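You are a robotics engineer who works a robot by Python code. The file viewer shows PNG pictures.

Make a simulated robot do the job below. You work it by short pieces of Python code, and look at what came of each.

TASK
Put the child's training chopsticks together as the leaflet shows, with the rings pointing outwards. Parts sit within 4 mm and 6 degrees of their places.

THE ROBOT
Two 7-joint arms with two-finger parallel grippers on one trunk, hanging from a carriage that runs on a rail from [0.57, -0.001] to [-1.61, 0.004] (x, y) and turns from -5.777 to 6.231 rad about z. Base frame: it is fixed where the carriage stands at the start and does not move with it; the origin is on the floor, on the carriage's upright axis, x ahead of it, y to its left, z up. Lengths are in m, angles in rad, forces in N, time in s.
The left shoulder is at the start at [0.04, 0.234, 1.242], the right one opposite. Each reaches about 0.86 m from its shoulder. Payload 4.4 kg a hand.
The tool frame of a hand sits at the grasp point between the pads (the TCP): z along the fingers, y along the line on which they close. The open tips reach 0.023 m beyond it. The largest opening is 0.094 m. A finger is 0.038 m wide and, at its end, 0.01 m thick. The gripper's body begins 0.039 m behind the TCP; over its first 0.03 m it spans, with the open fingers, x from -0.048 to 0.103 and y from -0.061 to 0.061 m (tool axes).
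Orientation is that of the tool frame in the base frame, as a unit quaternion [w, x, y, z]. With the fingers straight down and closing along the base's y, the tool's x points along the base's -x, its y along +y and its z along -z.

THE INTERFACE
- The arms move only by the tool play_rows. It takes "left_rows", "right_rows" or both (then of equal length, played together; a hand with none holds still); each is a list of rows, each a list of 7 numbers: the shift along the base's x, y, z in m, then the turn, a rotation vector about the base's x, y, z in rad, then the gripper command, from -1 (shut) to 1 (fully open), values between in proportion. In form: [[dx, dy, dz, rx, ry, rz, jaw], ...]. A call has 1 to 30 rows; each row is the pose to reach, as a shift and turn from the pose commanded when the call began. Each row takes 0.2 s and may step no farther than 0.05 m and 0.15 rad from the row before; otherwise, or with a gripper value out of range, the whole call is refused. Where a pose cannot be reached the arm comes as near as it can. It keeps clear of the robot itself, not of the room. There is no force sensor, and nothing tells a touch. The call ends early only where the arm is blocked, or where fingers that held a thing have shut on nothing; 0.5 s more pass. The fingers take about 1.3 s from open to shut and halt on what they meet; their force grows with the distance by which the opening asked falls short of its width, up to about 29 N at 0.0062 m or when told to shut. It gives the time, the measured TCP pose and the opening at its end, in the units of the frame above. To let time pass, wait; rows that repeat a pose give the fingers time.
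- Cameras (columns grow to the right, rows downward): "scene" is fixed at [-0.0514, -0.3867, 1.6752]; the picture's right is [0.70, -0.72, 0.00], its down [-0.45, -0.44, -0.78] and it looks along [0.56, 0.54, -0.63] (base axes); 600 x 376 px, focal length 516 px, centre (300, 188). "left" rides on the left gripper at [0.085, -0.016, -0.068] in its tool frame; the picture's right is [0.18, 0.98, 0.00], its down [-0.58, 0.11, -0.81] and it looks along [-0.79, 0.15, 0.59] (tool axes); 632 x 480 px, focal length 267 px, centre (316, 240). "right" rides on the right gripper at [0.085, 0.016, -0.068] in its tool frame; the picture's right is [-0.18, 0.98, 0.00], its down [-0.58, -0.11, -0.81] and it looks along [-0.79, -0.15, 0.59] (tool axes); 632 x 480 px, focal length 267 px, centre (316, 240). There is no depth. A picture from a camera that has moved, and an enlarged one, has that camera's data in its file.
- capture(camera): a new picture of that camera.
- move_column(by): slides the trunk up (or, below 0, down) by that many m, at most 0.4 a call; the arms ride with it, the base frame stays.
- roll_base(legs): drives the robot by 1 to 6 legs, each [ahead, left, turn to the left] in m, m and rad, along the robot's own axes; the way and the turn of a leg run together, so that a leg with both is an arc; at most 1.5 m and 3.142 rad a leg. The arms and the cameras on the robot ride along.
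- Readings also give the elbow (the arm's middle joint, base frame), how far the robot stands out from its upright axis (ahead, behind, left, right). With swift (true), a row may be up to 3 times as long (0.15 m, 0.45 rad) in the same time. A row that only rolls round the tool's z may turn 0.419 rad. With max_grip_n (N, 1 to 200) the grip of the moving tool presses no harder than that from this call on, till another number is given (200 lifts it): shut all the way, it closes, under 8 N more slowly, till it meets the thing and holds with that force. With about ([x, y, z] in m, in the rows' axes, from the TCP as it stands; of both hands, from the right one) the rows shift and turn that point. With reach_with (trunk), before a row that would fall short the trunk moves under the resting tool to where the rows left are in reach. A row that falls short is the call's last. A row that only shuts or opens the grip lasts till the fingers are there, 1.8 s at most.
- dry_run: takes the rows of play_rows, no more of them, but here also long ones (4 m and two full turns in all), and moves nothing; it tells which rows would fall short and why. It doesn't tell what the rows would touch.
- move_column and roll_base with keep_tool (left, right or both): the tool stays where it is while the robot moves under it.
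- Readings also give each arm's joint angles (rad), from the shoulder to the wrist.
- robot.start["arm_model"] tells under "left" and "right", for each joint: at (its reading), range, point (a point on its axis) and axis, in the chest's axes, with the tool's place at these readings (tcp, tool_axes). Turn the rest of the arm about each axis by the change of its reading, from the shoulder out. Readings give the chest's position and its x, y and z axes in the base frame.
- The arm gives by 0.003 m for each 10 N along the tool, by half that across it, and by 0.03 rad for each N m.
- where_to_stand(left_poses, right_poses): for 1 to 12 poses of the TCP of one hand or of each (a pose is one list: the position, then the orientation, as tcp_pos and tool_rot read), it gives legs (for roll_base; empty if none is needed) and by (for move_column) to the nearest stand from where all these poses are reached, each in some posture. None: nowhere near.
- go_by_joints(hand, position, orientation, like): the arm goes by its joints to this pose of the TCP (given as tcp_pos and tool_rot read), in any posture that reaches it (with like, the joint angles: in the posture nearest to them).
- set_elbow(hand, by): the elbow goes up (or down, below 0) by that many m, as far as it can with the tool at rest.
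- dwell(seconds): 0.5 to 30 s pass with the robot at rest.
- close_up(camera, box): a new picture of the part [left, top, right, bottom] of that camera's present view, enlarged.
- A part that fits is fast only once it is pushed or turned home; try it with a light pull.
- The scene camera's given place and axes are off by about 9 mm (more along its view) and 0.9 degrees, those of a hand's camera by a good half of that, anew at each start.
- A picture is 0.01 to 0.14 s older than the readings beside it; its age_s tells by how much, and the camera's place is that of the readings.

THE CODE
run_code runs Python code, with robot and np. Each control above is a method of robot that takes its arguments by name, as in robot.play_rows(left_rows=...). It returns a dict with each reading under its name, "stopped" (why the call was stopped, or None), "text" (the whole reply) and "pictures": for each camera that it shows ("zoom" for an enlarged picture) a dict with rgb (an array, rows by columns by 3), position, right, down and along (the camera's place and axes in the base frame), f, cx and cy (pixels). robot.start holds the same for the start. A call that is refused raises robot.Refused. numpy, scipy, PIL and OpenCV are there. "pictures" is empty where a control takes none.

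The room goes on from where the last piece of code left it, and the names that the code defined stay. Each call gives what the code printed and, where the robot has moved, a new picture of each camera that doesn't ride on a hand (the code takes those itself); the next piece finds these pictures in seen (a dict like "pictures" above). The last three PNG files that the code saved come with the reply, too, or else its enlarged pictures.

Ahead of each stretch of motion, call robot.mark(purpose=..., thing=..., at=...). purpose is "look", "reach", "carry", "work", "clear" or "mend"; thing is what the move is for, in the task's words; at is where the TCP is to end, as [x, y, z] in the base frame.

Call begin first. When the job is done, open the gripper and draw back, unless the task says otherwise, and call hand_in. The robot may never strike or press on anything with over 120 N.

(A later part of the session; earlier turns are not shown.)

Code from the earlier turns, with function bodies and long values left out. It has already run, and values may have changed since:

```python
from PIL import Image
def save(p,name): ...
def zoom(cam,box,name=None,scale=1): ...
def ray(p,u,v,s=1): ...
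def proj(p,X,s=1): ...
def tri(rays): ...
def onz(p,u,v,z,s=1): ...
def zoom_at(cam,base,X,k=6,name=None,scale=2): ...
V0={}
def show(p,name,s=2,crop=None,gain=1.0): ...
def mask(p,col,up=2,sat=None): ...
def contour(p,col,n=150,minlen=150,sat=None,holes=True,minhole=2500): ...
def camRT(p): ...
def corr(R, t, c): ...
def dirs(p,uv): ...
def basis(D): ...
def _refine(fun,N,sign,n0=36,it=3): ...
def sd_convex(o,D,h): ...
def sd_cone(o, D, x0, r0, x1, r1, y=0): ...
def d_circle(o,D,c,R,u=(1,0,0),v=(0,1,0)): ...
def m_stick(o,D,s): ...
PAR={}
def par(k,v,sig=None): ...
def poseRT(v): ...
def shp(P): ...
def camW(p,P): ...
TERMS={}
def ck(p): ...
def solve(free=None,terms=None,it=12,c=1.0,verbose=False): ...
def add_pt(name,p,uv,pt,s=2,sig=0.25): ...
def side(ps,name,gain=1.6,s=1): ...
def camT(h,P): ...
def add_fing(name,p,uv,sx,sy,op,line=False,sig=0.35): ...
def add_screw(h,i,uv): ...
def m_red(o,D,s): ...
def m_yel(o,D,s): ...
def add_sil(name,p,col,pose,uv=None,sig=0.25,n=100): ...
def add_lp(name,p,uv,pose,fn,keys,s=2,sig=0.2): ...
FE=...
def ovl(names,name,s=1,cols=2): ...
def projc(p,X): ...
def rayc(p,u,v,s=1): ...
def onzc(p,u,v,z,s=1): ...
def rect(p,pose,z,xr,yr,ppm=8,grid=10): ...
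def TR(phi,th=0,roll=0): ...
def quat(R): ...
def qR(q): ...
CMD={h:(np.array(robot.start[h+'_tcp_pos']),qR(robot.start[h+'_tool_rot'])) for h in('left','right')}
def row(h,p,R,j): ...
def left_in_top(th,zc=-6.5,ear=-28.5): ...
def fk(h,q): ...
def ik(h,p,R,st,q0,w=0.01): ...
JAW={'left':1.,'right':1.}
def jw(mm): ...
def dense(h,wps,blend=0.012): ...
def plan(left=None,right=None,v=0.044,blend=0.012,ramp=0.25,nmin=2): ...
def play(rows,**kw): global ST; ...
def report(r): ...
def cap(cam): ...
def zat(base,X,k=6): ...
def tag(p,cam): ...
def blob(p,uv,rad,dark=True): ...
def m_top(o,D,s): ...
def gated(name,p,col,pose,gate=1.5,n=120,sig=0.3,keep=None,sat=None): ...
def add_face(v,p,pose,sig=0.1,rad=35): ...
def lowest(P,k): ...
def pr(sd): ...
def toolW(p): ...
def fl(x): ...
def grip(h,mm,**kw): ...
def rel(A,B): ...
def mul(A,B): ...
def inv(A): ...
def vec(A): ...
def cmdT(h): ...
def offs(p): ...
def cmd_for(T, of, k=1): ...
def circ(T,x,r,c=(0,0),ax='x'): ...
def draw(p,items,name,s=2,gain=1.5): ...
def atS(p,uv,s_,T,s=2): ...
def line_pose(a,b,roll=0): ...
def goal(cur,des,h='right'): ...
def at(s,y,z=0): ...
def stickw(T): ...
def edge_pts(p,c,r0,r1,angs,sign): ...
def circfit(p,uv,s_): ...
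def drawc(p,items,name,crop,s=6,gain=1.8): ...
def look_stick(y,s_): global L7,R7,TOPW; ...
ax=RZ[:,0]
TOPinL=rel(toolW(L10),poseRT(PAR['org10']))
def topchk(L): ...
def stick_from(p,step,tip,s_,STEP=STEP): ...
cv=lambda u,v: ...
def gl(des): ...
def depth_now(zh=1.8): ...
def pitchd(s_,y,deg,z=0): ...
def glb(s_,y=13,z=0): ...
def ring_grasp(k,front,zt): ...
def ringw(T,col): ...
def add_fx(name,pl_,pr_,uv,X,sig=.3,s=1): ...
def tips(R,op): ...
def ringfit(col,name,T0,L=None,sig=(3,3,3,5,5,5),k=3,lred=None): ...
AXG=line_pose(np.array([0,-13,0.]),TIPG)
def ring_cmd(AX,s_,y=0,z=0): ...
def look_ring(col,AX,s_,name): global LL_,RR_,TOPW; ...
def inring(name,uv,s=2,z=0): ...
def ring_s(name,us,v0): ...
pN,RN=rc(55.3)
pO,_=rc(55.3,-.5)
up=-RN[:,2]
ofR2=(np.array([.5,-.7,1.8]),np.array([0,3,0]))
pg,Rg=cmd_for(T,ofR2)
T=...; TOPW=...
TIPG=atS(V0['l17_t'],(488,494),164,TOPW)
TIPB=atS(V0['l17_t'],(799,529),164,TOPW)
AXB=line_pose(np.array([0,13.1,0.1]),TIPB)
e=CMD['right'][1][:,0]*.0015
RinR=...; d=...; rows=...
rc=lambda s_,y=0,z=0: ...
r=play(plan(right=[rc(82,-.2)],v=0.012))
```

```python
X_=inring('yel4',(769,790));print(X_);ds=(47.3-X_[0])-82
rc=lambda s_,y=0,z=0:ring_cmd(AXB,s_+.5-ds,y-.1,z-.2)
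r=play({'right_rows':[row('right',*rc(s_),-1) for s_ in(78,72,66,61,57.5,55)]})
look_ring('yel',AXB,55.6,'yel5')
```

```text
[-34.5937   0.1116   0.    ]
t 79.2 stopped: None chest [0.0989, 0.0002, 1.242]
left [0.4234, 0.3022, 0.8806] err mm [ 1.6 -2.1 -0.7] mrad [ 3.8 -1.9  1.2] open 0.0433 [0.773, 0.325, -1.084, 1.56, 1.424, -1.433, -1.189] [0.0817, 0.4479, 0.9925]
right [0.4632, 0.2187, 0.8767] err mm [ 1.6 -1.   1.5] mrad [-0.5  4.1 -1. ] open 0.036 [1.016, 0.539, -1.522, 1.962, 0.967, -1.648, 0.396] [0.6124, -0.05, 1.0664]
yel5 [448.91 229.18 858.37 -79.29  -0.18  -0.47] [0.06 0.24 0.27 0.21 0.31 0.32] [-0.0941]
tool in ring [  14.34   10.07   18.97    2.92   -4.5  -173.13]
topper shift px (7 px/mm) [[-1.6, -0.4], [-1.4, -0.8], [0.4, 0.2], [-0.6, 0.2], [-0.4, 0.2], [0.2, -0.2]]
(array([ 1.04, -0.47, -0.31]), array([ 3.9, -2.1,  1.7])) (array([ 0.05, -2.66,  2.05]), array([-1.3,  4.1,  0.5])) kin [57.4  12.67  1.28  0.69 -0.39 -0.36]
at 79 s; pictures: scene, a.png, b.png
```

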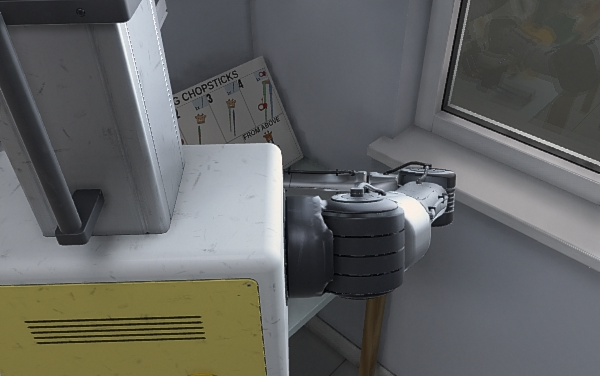

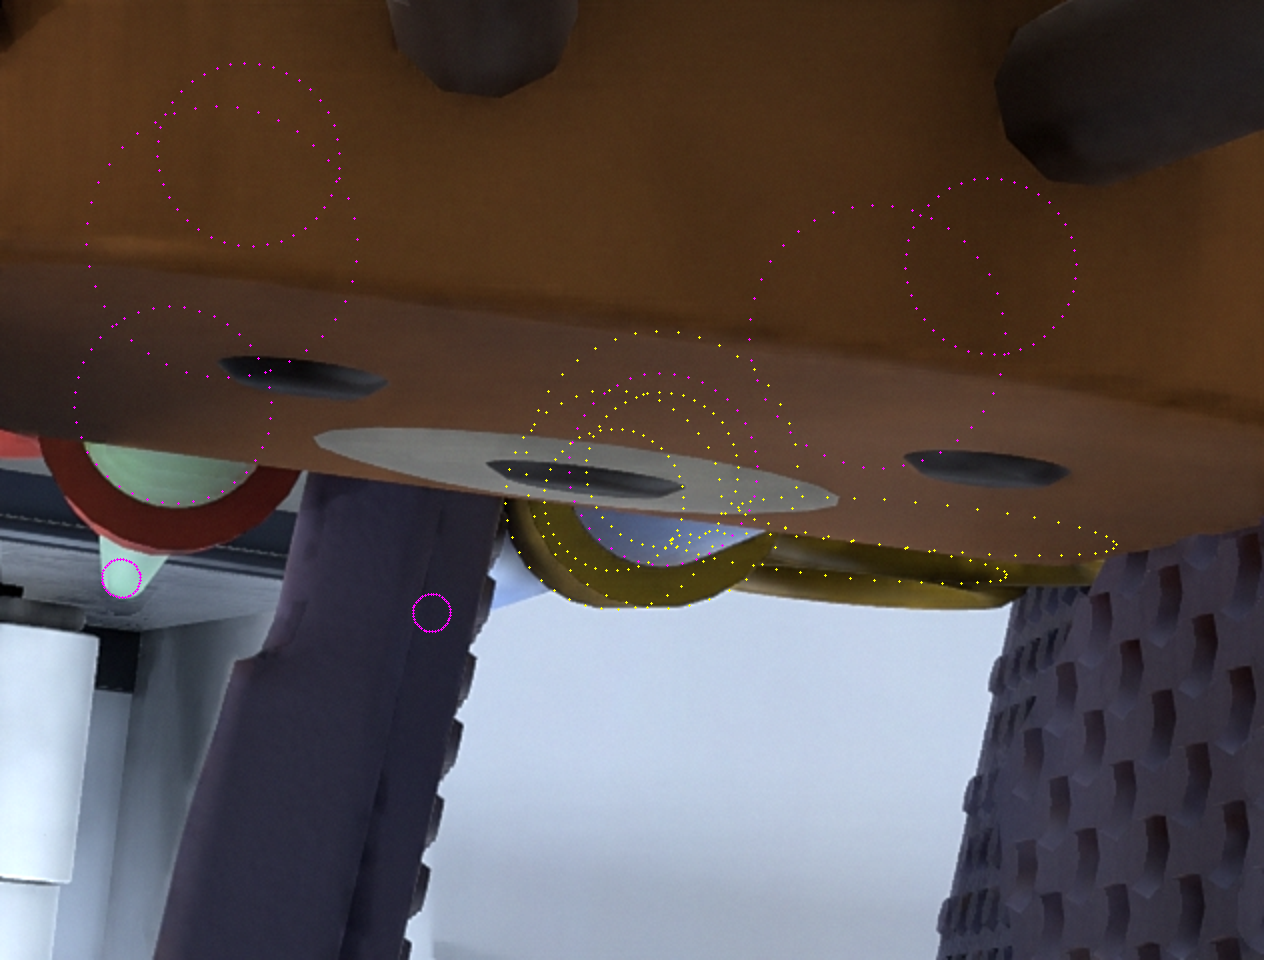

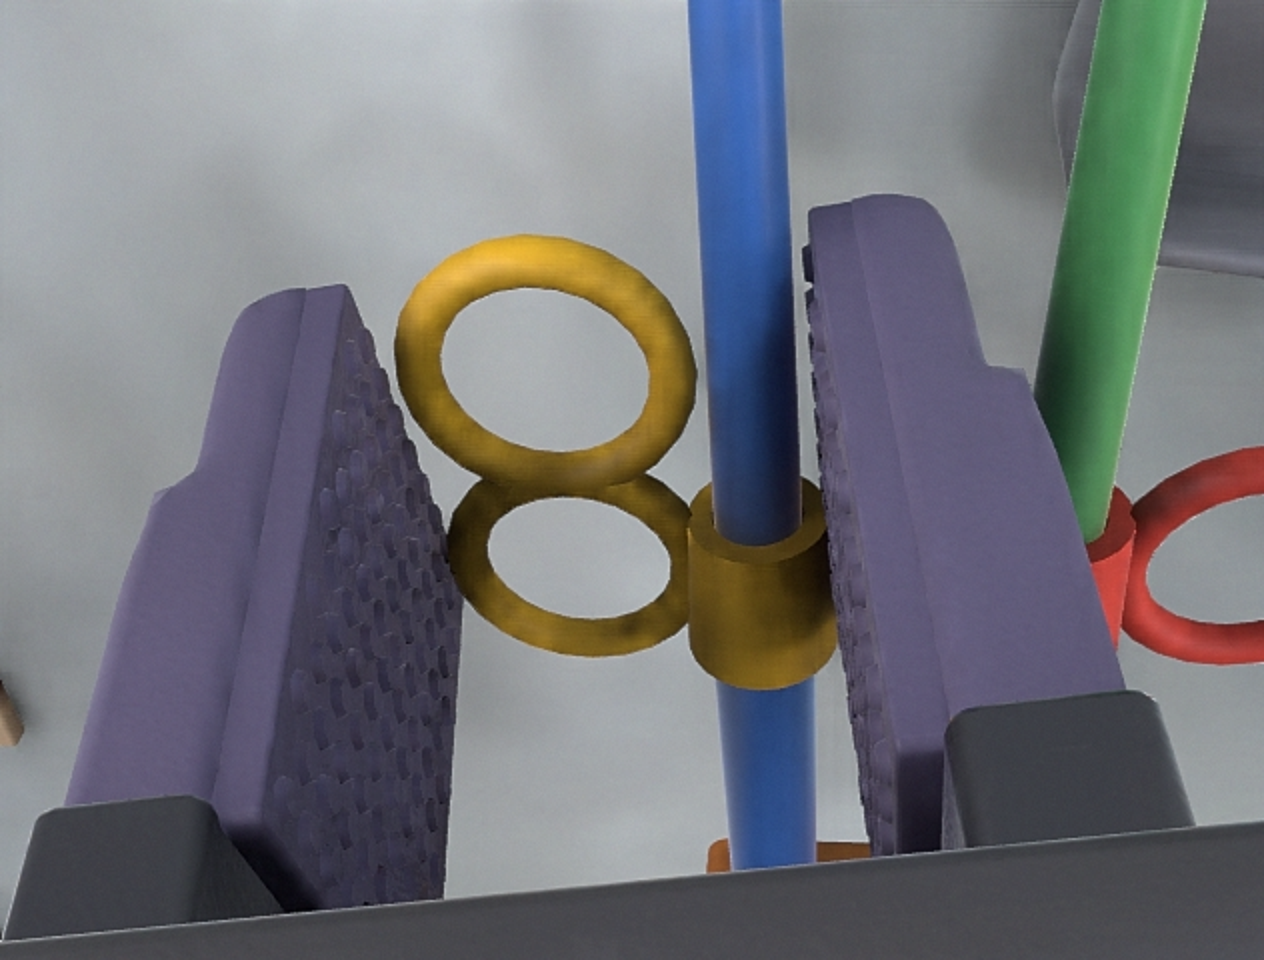

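```python
ring_s('yel5',(361,420),400)
r=play({'right_rows':[row('right',*rc(s_),-1) for s_ in(52.5,50.5,49.3)]})
look_ring('yel',AXB,55.6,'yel6');ring_s('yel6',(361,420),400)
r=play({'right_rows':[row('right',*rc(s_),-1) for s_ in(54,58.5)]})
look_ring('yel',AXB,55.6,'yel7');ring_s('yel7',(361,420),400)
side([V0['yel6r'],V0['yel7r']],'b.png',1.4)
```

```text
[[419.14, -55.87, 7.18], [420.65, -55.65, -8.04]]
t 80.2 stopped: None chest [0.0989, 0.0002, 1.242]
left [0.4231, 0.3072, 0.8813] err mm [ 1.3  2.9 -0. ] mrad [ 9.6 -1.7  8.8] open 0.0433 [0.775, 0.328, -1.084, 1.562, 1.421, -1.435, -1.185] [0.0812, 0.448, 0.9876]
right [0.4627, 0.2228, 0.8767] err mm [ 2.2 -2.5  1.5] mrad [-5.6  0.7 -2.8] open 0.036 [1.018, 0.527, -1.522, 1.948, 0.972, -1.655, 0.393] [0.6132, -0.046, 1.0625]
yel6 [449.59 232.38 857.94 -79.04   0.25  -0.57] [0.06 0.24 0.27 0.21 0.32 0.33] [-0.0931]
tool in ring [  13.88    9.9    19.03    2.53   -5.32 -172.91]
topper shift px (7 px/mm) [[-1.6, -0.4], [-1.4, -1.2], [0.4, 0.4], [-0.8, 0.4], [-0.4, 0.0], [0.2, -0.2]]
(array([0.24, 2.32, 0.7 ]), array([ 9.9, -3.2,  6.6])) (array([ 1.64, -4.72,  1.62]), array([-7.4,  0.3, -1.6])) kin [57.45 13.77  0.27  0.66 -0.28 -0.59]
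[[421.98, -55.91, 7.53], [423.18, -55.54, -7.65]]
t 81.0 stopped: None chest [0.0989, -0.0, 1.242]
left [0.4233, 0.3006, 0.8799] err mm [ 1.5 -3.7 -1.4] mrad [-2.1 -1.1 -3.7] open 0.0433 [0.771, 0.321, -1.084, 1.56, 1.428, -1.433, -1.192] [0.0806, 0.447, 0.9905]
right [0.4619, 0.2157, 0.8759] err mm [-0.3 -0.6  0.6] mrad [ 4.2  3.2 -5. ] open 0.036 [1.012, 0.545, -1.52, 1.969, 0.963, -1.649, 0.401] [0.6134, -0.0499, 1.0648]
yel7 [449.   227.93 859.27 -79.32  -0.26  -0.86] [0.06 0.25 0.28 0.21 0.31 0.32] [-0.094]
tool in ring [  14.28    9.85   18.79    2.6    -4.19 -172.67]
topper shift px (7 px/mm) [[-1.6, -0.4], [-1.4, -1.2], [0.4, 0.2], [-0.6, 0.4], [-0.4, 0.2], [0.2, -0.2]]
(array([ 1.26, -2.67, -0.81]), array([-0.4, -3.8, -1. ])) (array([-0.61, -0.41,  2.7 ]), array([ 3.3,  4. , -5.2])) kin [56.3  12.89  2.32  0.81 -0.2  -0.8 ]
[[417.78, -55.79, 7.53], [419.24, -55.45, -7.69]]
at 81 s; pictures: scene, a.png, b.png
```

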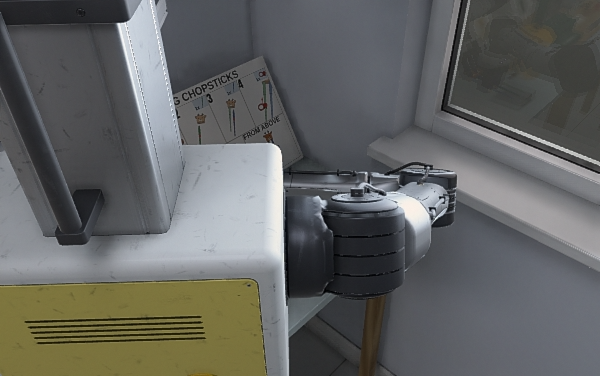

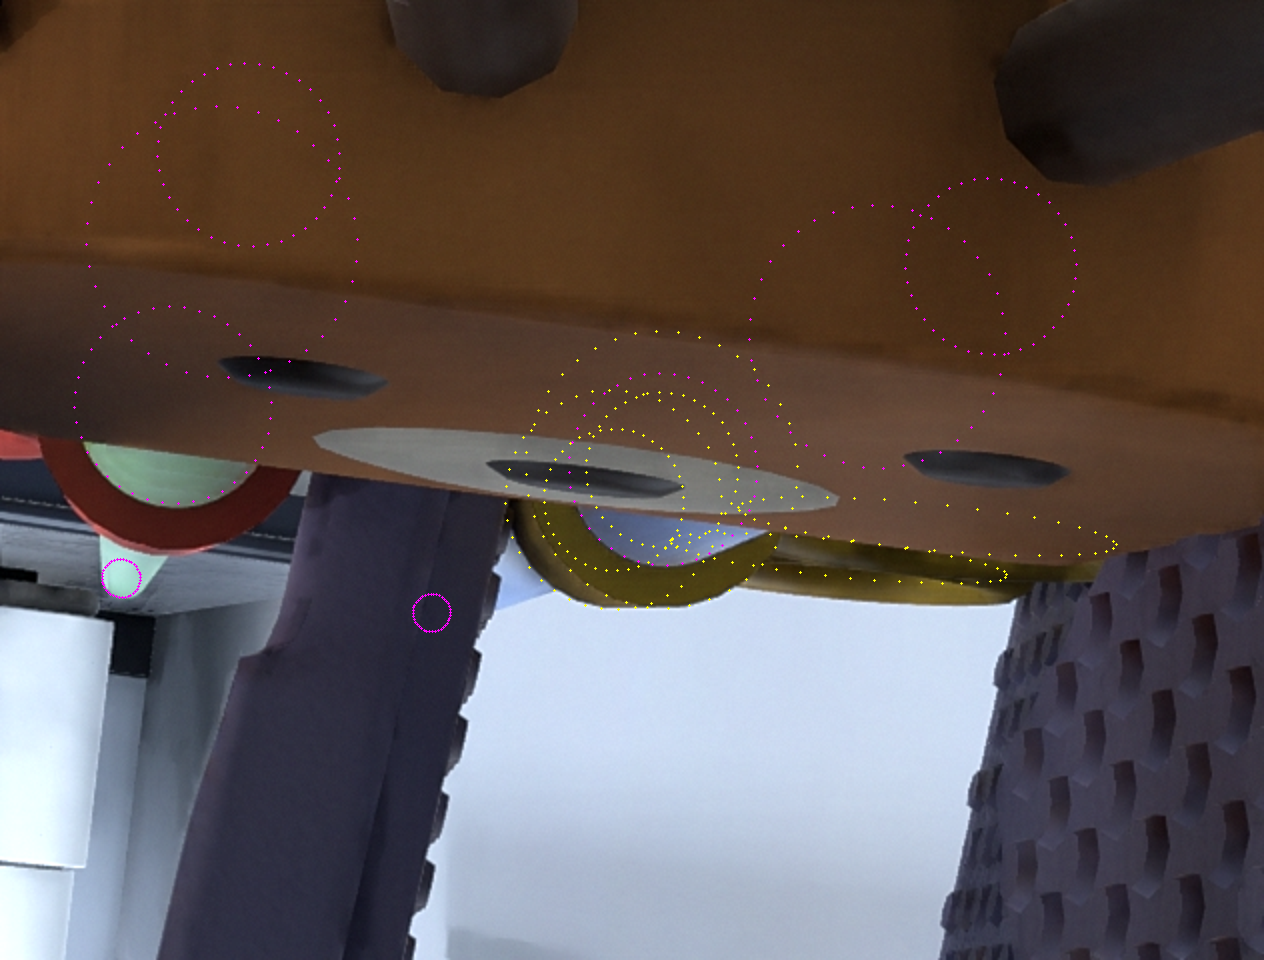

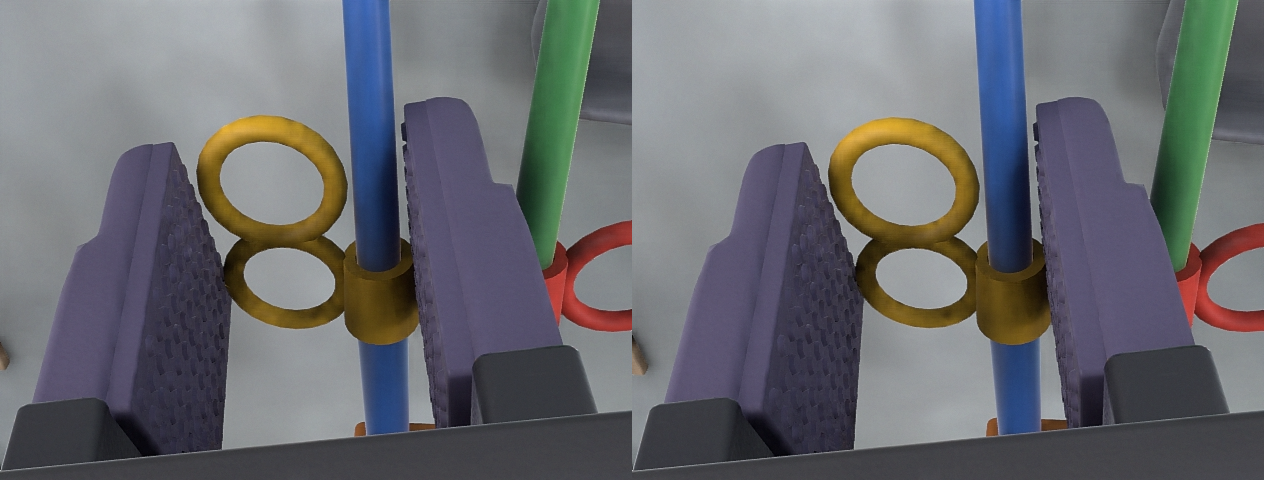

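```python
pN,RN=rc(55.5);pO,_=rc(55.5,.4);up=-RN[:,2]
robot.mark(purpose='clear',thing='yellow double ring',at=fl(rc(80)[0]+up*.04))
r=play({'right_rows':[row('right',pO,RN,-1),row('right',pO,RN,jw(38.6))]})
if r['right_opening']>.0376:
    j=jw(38.6)
    r=play({'right_rows':[row('right',rc(58,.4)[0],RN,j),row('right',rc(64,.2)[0],RN,j),row('right',rc(71,0)[0]+up*.002,RN,j),row('right',rc(76,0)[0]+up*.012,RN,j),row('right',rc(80)[0]+up*.03,RN,j),row('right',rc(84)[0]+up*.042,RN,j)]})
L20=cap('left');R20=cap('right');topchk(L20);TOPW=mul(toolW(L20),TOPinL);V0['l20']=zat(L20,TOPW[1]+TOPW[0]@[120,12,0],4.5)
draw(V0['l20'],[(ringw(mul(mul(TOPW,A),at(55.6,0)),c),(255,255,0)) for A,c in((AXG,'red'),(AXB,'yel'))]+[(stickw(mul(mul(TOPW,A),at(-16,0))),(255,0,255)) for A in(AXG,AXB)],'a.png');show(R20,'b.png',1.6,gain=1.4)
```

```text
t 81.8 stopped: None chest [0.0989, 0.0001, 1.242]
left [0.4221, 0.3038, 0.8816] err mm [ 0.3 -0.5  0.3] mrad [-0.6 -2.3 -3.2] open 0.0433 [0.771, 0.323, -1.084, 1.56, 1.426, -1.433, -1.19] [0.0806, 0.447, 0.9905]
right [0.4632, 0.2177, 0.8765] err mm [ 1.2 -1.6  1.2] mrad [ 1.3  2.9 -2.4] open 0.039 [1.014, 0.539, -1.518, 1.962, 0.965, -1.649, 0.394] [0.6139, -0.0501, 1.0667]
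t 83.5 stopped: None chest [0.0989, 0.0002, 1.242]
left [0.4221, 0.3039, 0.8815] err mm [ 0.3 -0.4  0.2] mrad [-0.6 -2.3 -3.2] open 0.0433 [0.771, 0.323, -1.084, 1.56, 1.426, -1.433, -1.19] [0.0806, 0.447, 0.9905]
right [0.4621, 0.1909, 0.9183] err mm [ 0.7 -2.4  1.2] mrad [ 4.1  3.3 -2.2] open 0.039 [1.047, 0.609, -1.477, 2.112, 1.028, -1.726, 0.442] [0.6258, -0.0705, 1.0803]
topper shift px (7 px/mm) [[-1.4, -0.4], [-1.4, -1.2], [0.4, 0.4], [-0.6, 0.4], [-0.4, 0.2], [0.2, -0.2]]
at 83 s; pictures: scene, a.png, b.png
```

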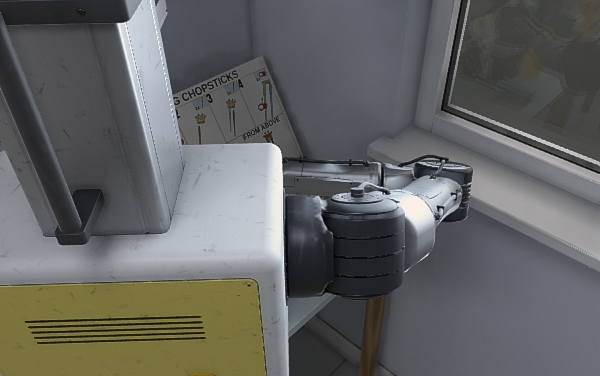

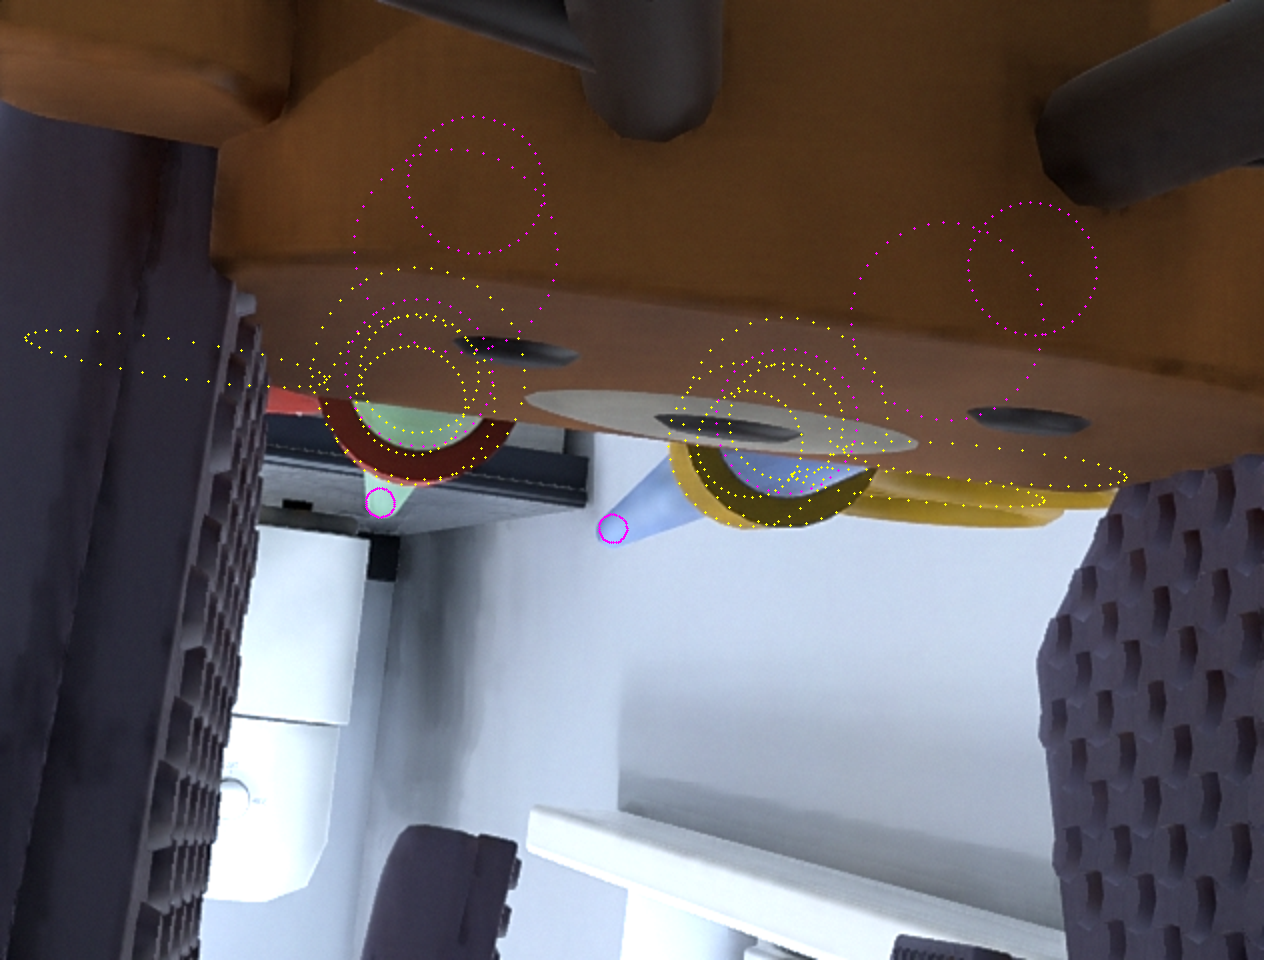

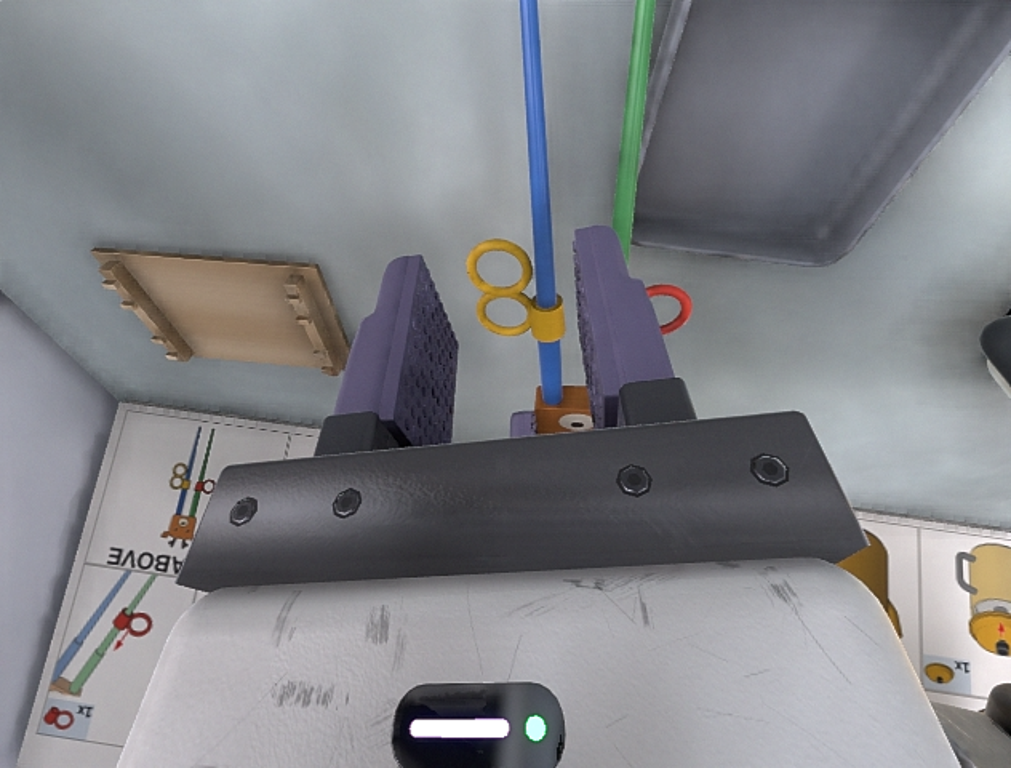

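```python
p0,RL=CMD['left'];pD=p0+[.066,-.005,-.0503]
robot.mark(purpose='carry',thing='assembled training chopsticks',at=fl(pD))
rows=plan(left=[(p0+[.058,-.005,-.012],RL),(pD+[0,0,.016],RL),(pD+[0,0,.0015],RL)],right=[([.535,.125,.96],TR(-80),1.0)],v=0.016,blend=.006)
rows['left_rows'].append(row('left',pD,RL,-1));rows['right_rows'].append(rows['right_rows'][-1])
d=robot.dry_run(**rows)['text'];print(d,len(rows['left_rows']))
if 'every row' in d:
    r=play(rows);L21=cap('left');R21=cap('right');topchk(L21);TOPW=mul(toolW(L21),TOPinL);print(vec(TOPW))
    side([L21,R21],'a.png',1.4);show(zat(R21,TOPW[1]+TOPW[0]@[45,0,0],4),'b.png',2,gain=1.4)
```

```text
every row is in reach 11
t 85.8 stopped: None chest [0.0991, -0.0, 1.242]
left [0.4892, 0.2971, 0.8314] err mm [ 1.4 -2.2  0.4] mrad [ 0.  -4.5 -1.1] open 0.0433 [0.808, 0.122, -1.107, 1.178, 1.401, -1.375, -1.375] [0.1486, 0.4033, 0.993]
right [0.5368, 0.1242, 0.9609] err mm [ 1.8 -0.8  0.9] mrad [ 2.6  3.1 -0.4] open 0.093 [1.051, 0.937, -1.333, 2.201, 1.216, -1.59, 0.265] [0.649, -0.1877, 1.1288]
topper shift px (7 px/mm) [[-1.4, -0.4], [-0.6, -1.4], [0.2, 0.4], [0.2, 0.4], [0.4, 0.4], [0.2, 0.4]]
[493.2129 277.664  809.3948 -80.0735   0.0074   0.0397]
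at 86 s; pictures: scene, a.png, b.png
```

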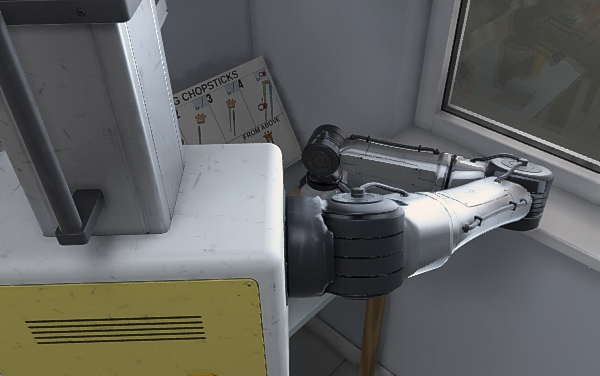

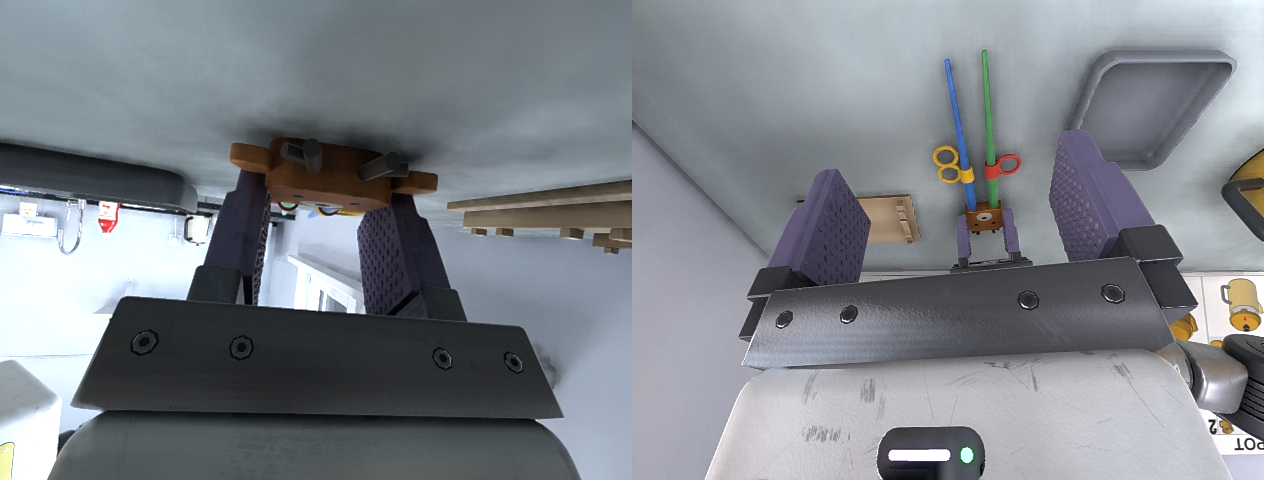

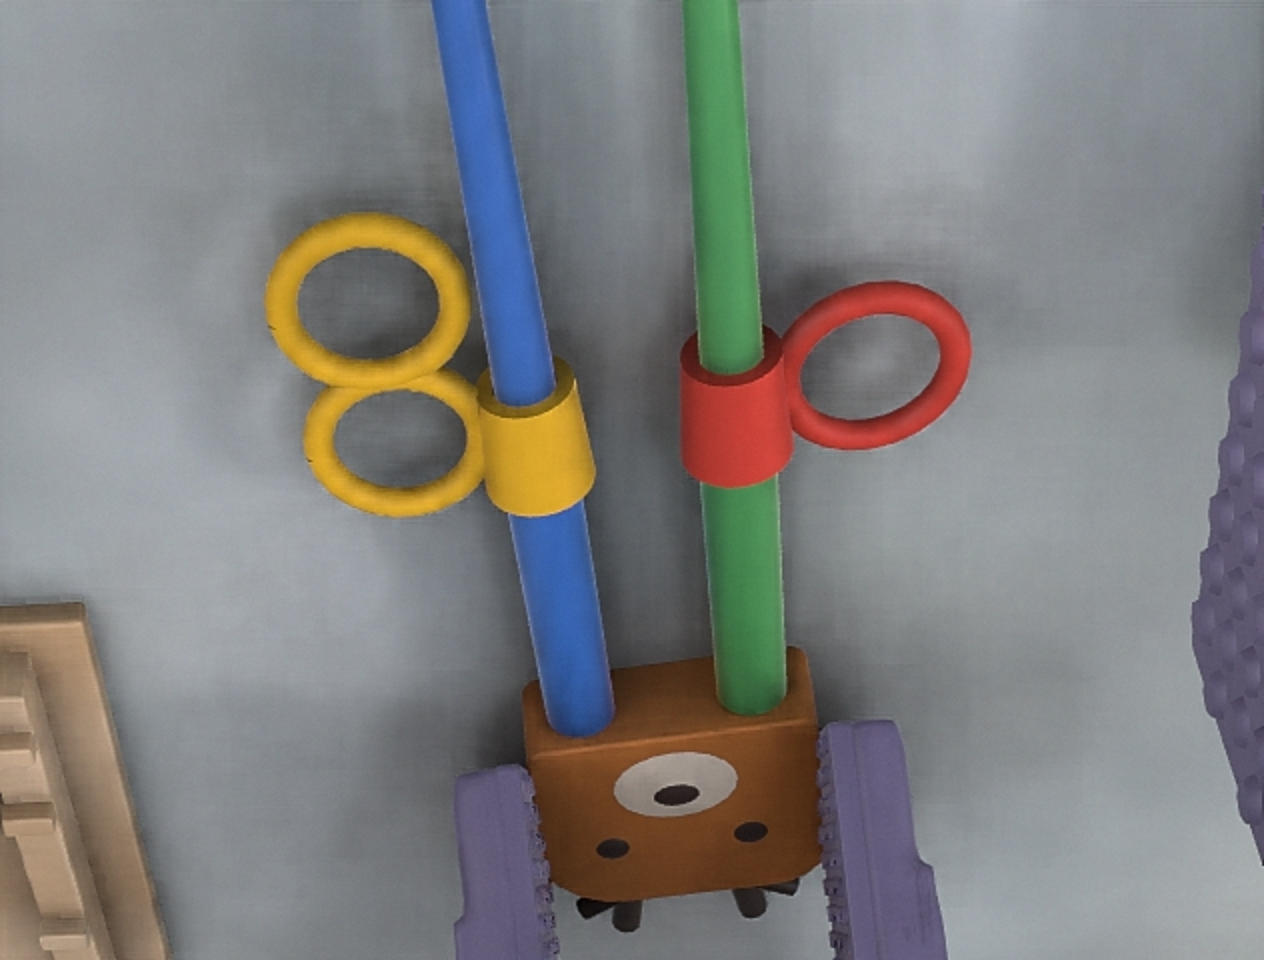

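```python
p0,RL=CMD['left'];pE=p0+[-.05,0,.125]
robot.mark(purpose='clear',thing='assembled training chopsticks',at=fl(pE))
JAW['left']=jw(62)
rows=plan(left=[(p0+[0,-.002,.04],RL,jw(66)),(pE,RL,1.0)],v=0.028,blend=.008);rows['left_rows']=[[0,0,0,0,0,0,jw(62)]]+rows['left_rows']
d=robot.dry_run(**rows)['text'];print(d)
r=play(rows)
L22=cap('left');R22=cap('right')
V0['e1']=zat(R22,TOPW[1]+TOPW[0]@[40,0,0],4.2);V0['e2']=zat(R22,TOPW[1]+TOPW[0]@[95,0,0],2.6);V0['e3']=zat(L22,TOPW[1]+TOPW[0]@[35,0,0],3)
par('orgE',vec(TOPW),5);ts=[]
for c,A,s_ in(('grn',AXG,-16),('blu',AXB,-16),('red',AXG,55.6),('yel',AXB,55.6)):
    par(c+'E',vec(mul(mul(TOPW,A),at(s_,0))),[5,5,5,5,5,.01 if s_<0 else 10])
    for v in(('e2','e3') if s_<0 else('e1','e3')): ts.append(gated(v+c,V0[v],c,c+'E',gate=6,n=150))
for v in('e1','e3'): ts+=add_face(v,V0[v],'orgE',rad=25);ts.append(gated(v+'org',V0[v],'org','orgE',gate=2.5))
ts=[t for t in ts if t];solve(free=[c+'E' for c in('org','grn','blu','red','yel')]+[L22['nz'],R22['nz']]+['b'+t for t in ts],terms=ts,it=10,c=.5)
E=poseRT(PAR['orgE']);print(PAR['orgE'])
for c in('grn','blu','red','yel'): print(c,vec(rel(E,poseRT(PAR[c+'E']))).round(1))
side([L22,R22],'a.png',1.4);side([V0['e3'],V0['e1']],'b.png',1.4)
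```

```text
every row is in reach
t 88.4 stopped: None chest [0.099, 0.0001, 1.2421]
left [0.4393, 0.299, 0.9569] err mm [ 1.5 -0.3  0.9] mrad [ 3.8 -6.8  4.5] open 0.092 [0.871, 0.297, -1.044, 1.635, 1.48, -1.515, -1.054] [0.105, 0.4593, 1.0187]
right [0.5365, 0.1241, 0.9607] err mm [ 1.5 -0.9  0.7] mrad [2.6 3.1 2.4] open 0.093 [1.051, 0.937, -1.333, 2.201, 1.216, -1.592, 0.265] [0.649, -0.1877, 1.1288]
none e3org
[492.3929 277.6371 809.5916 -79.576   -0.3354  -0.2241]
grn [-15.9 -12.9  -1.3  -0.1   1.6   0.3]
blu [-15.8  12.9  -1.4   0.5   1.6   0.3]
red [ 54.8 -13.2  -3.2  -0.3   1.7   0.7]
yel [56.8 13.4 -0.5  0.3  1.   0.1]
at 88 s; pictures: scene, a.png, b.png
```

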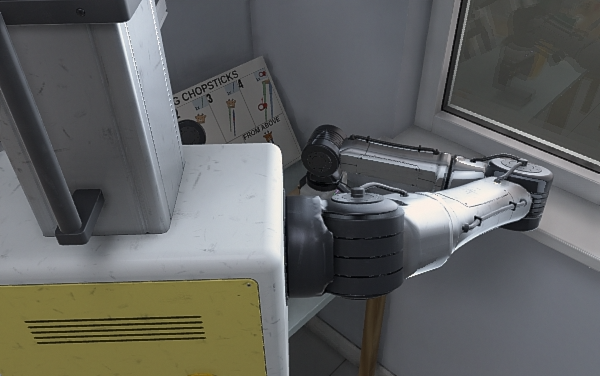

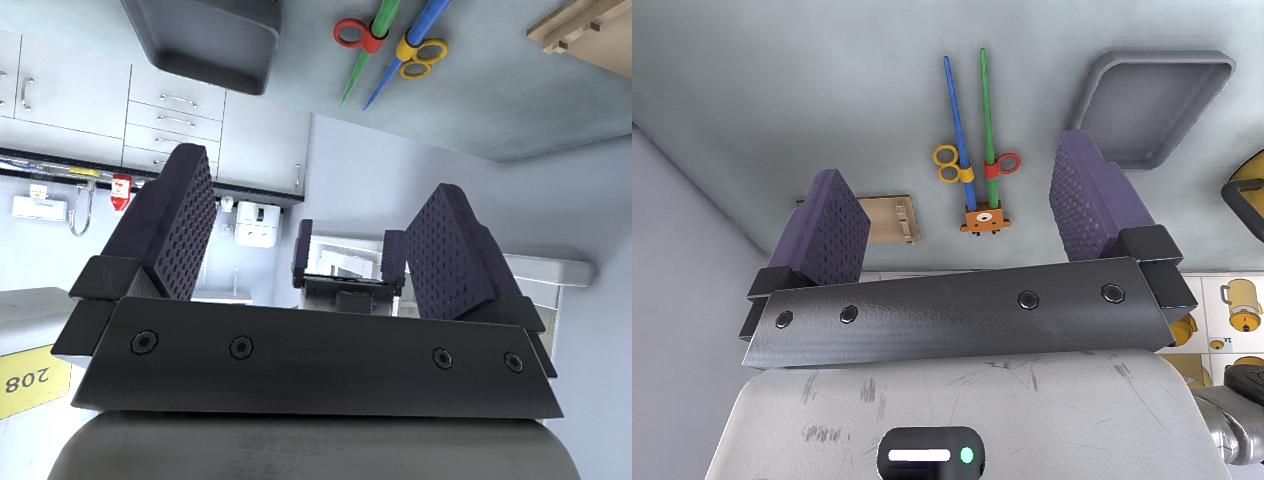

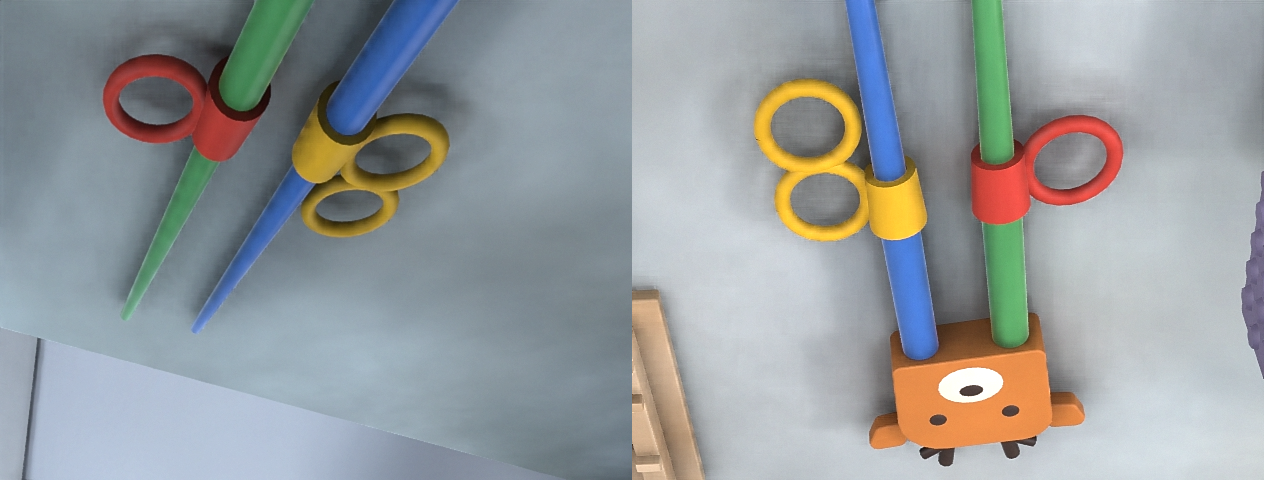

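```python
ts=[t for t in ts if not t.startswith('pe3')]
for k,uv in(('antG',(385,447)),('antB',(314,458)),('nose',(340,390))):
    add_lp('pe1'+k,V0['e1'],uv,'orgE',*FE[k],s=1,sig=.35 if k!='nose' else .15);ts.append('pe1'+k)
PAR[L22['nz']][:]=0;PAR[R22['nz']][:]=0;PAR['orgE'][4]=1.5
for c,A,s_ in(('grn',AXG,-16),('blu',AXB,-16),('red',AXG,55.6),('yel',AXB,55.6)): PAR[c+'E'][:5]=vec(mul(mul(poseRT(PAR['orgE']),A),at(s_,0)))[:5]
fr=[c+'E' for c in('org','grn','blu','red','yel')]+[L22['nz'],R22['nz']]+['b'+t for t in ts]
solve(free=fr,terms=ts,it=12,c=.6);gated('e1org',V0['e1'],'org','orgE',gate=.5);sd=solve(free=fr,terms=ts,it=6,c=.5)
E=poseRT(PAR['orgE']);print(PAR['orgE'].round(1),sd['orgE'].round(2))
for c in('grn','blu','red','yel'): print(c,vec(rel(E,poseRT(PAR[c+'E']))).round(1),PAR[c+'E'].round(1))
print({t:np.median(np.abs(TERMS[t][0](PAR))).round(2) for t in ts})
Image.fromarray(np.hstack([x['rgb'][185:250,315:395] for x in(R21,R22)])).resize((1280,520),Image.BICUBIC).save('a.png')
Image.fromarray(rect(V0['e2'],'orgE',0,(-60,175),(-60,60),4)).save('b.png')
```

```text
[492.2 277.9 808.7 -79.5  -0.5   0.2] [0.58 1.2  1.08 0.26 0.35 0.36]
grn [-15.3 -12.8   0.4  -0.2   1.8  -0.2] [476.9 290.6 809.  -79.7   1.3   0. ]
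blu [-15.4  12.9   0.6   0.4   1.8  -0.1] [502.1 295.4 809.2 -79.1   1.3   0. ]
red [ 55.9 -13.2  -1.9  -0.5   1.6   0.4] [489.5 220.5 807.3 -79.9   1.1   0.6]
yel [55.8 13.4 -1.9  0.4  1.7 -0.9] [515.6 225.4 807.4 -79.1   1.2  -0.7]
{'e2grn': np.float64(0.46), 'e3grn': np.float64(0.43), 'e2blu': np.float64(0.41), 'e3blu': np.float64(0.3), 'e1red': np.float64(0.19), 'e3red': np.float64(0.24), 'e1yel': np.float64(0.17), 'e3yel': np.float64(0.23), 'pe1orgEeyeG': np.float64(1.11), 'pe1orgEeyeB': np.float64(1.52), 'e1org': np.float64(0.29), 'pe1antG': np.float64(2.94), 'pe1antB': np.float64(0.69), 'pe1nose': np.float64(3.32)}
at 88 s; pictures: a.png, b.png
```

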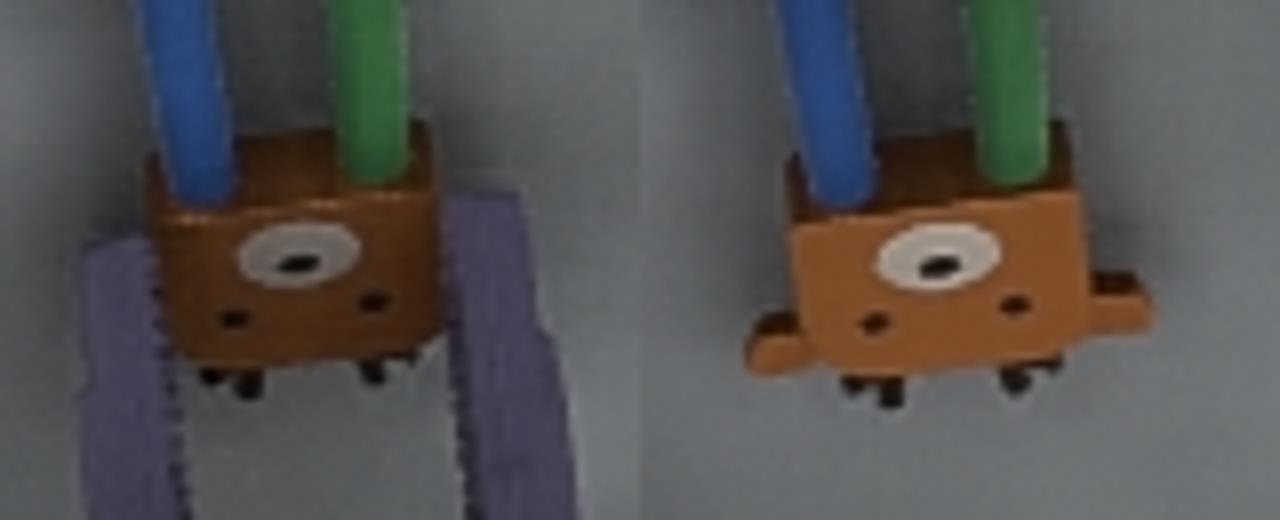

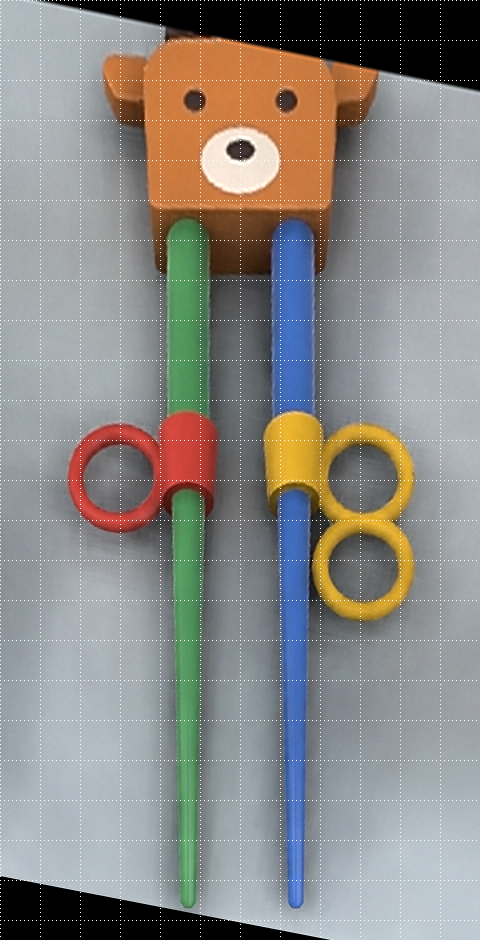

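Request:
hand_in()

```text
Handed in.
```

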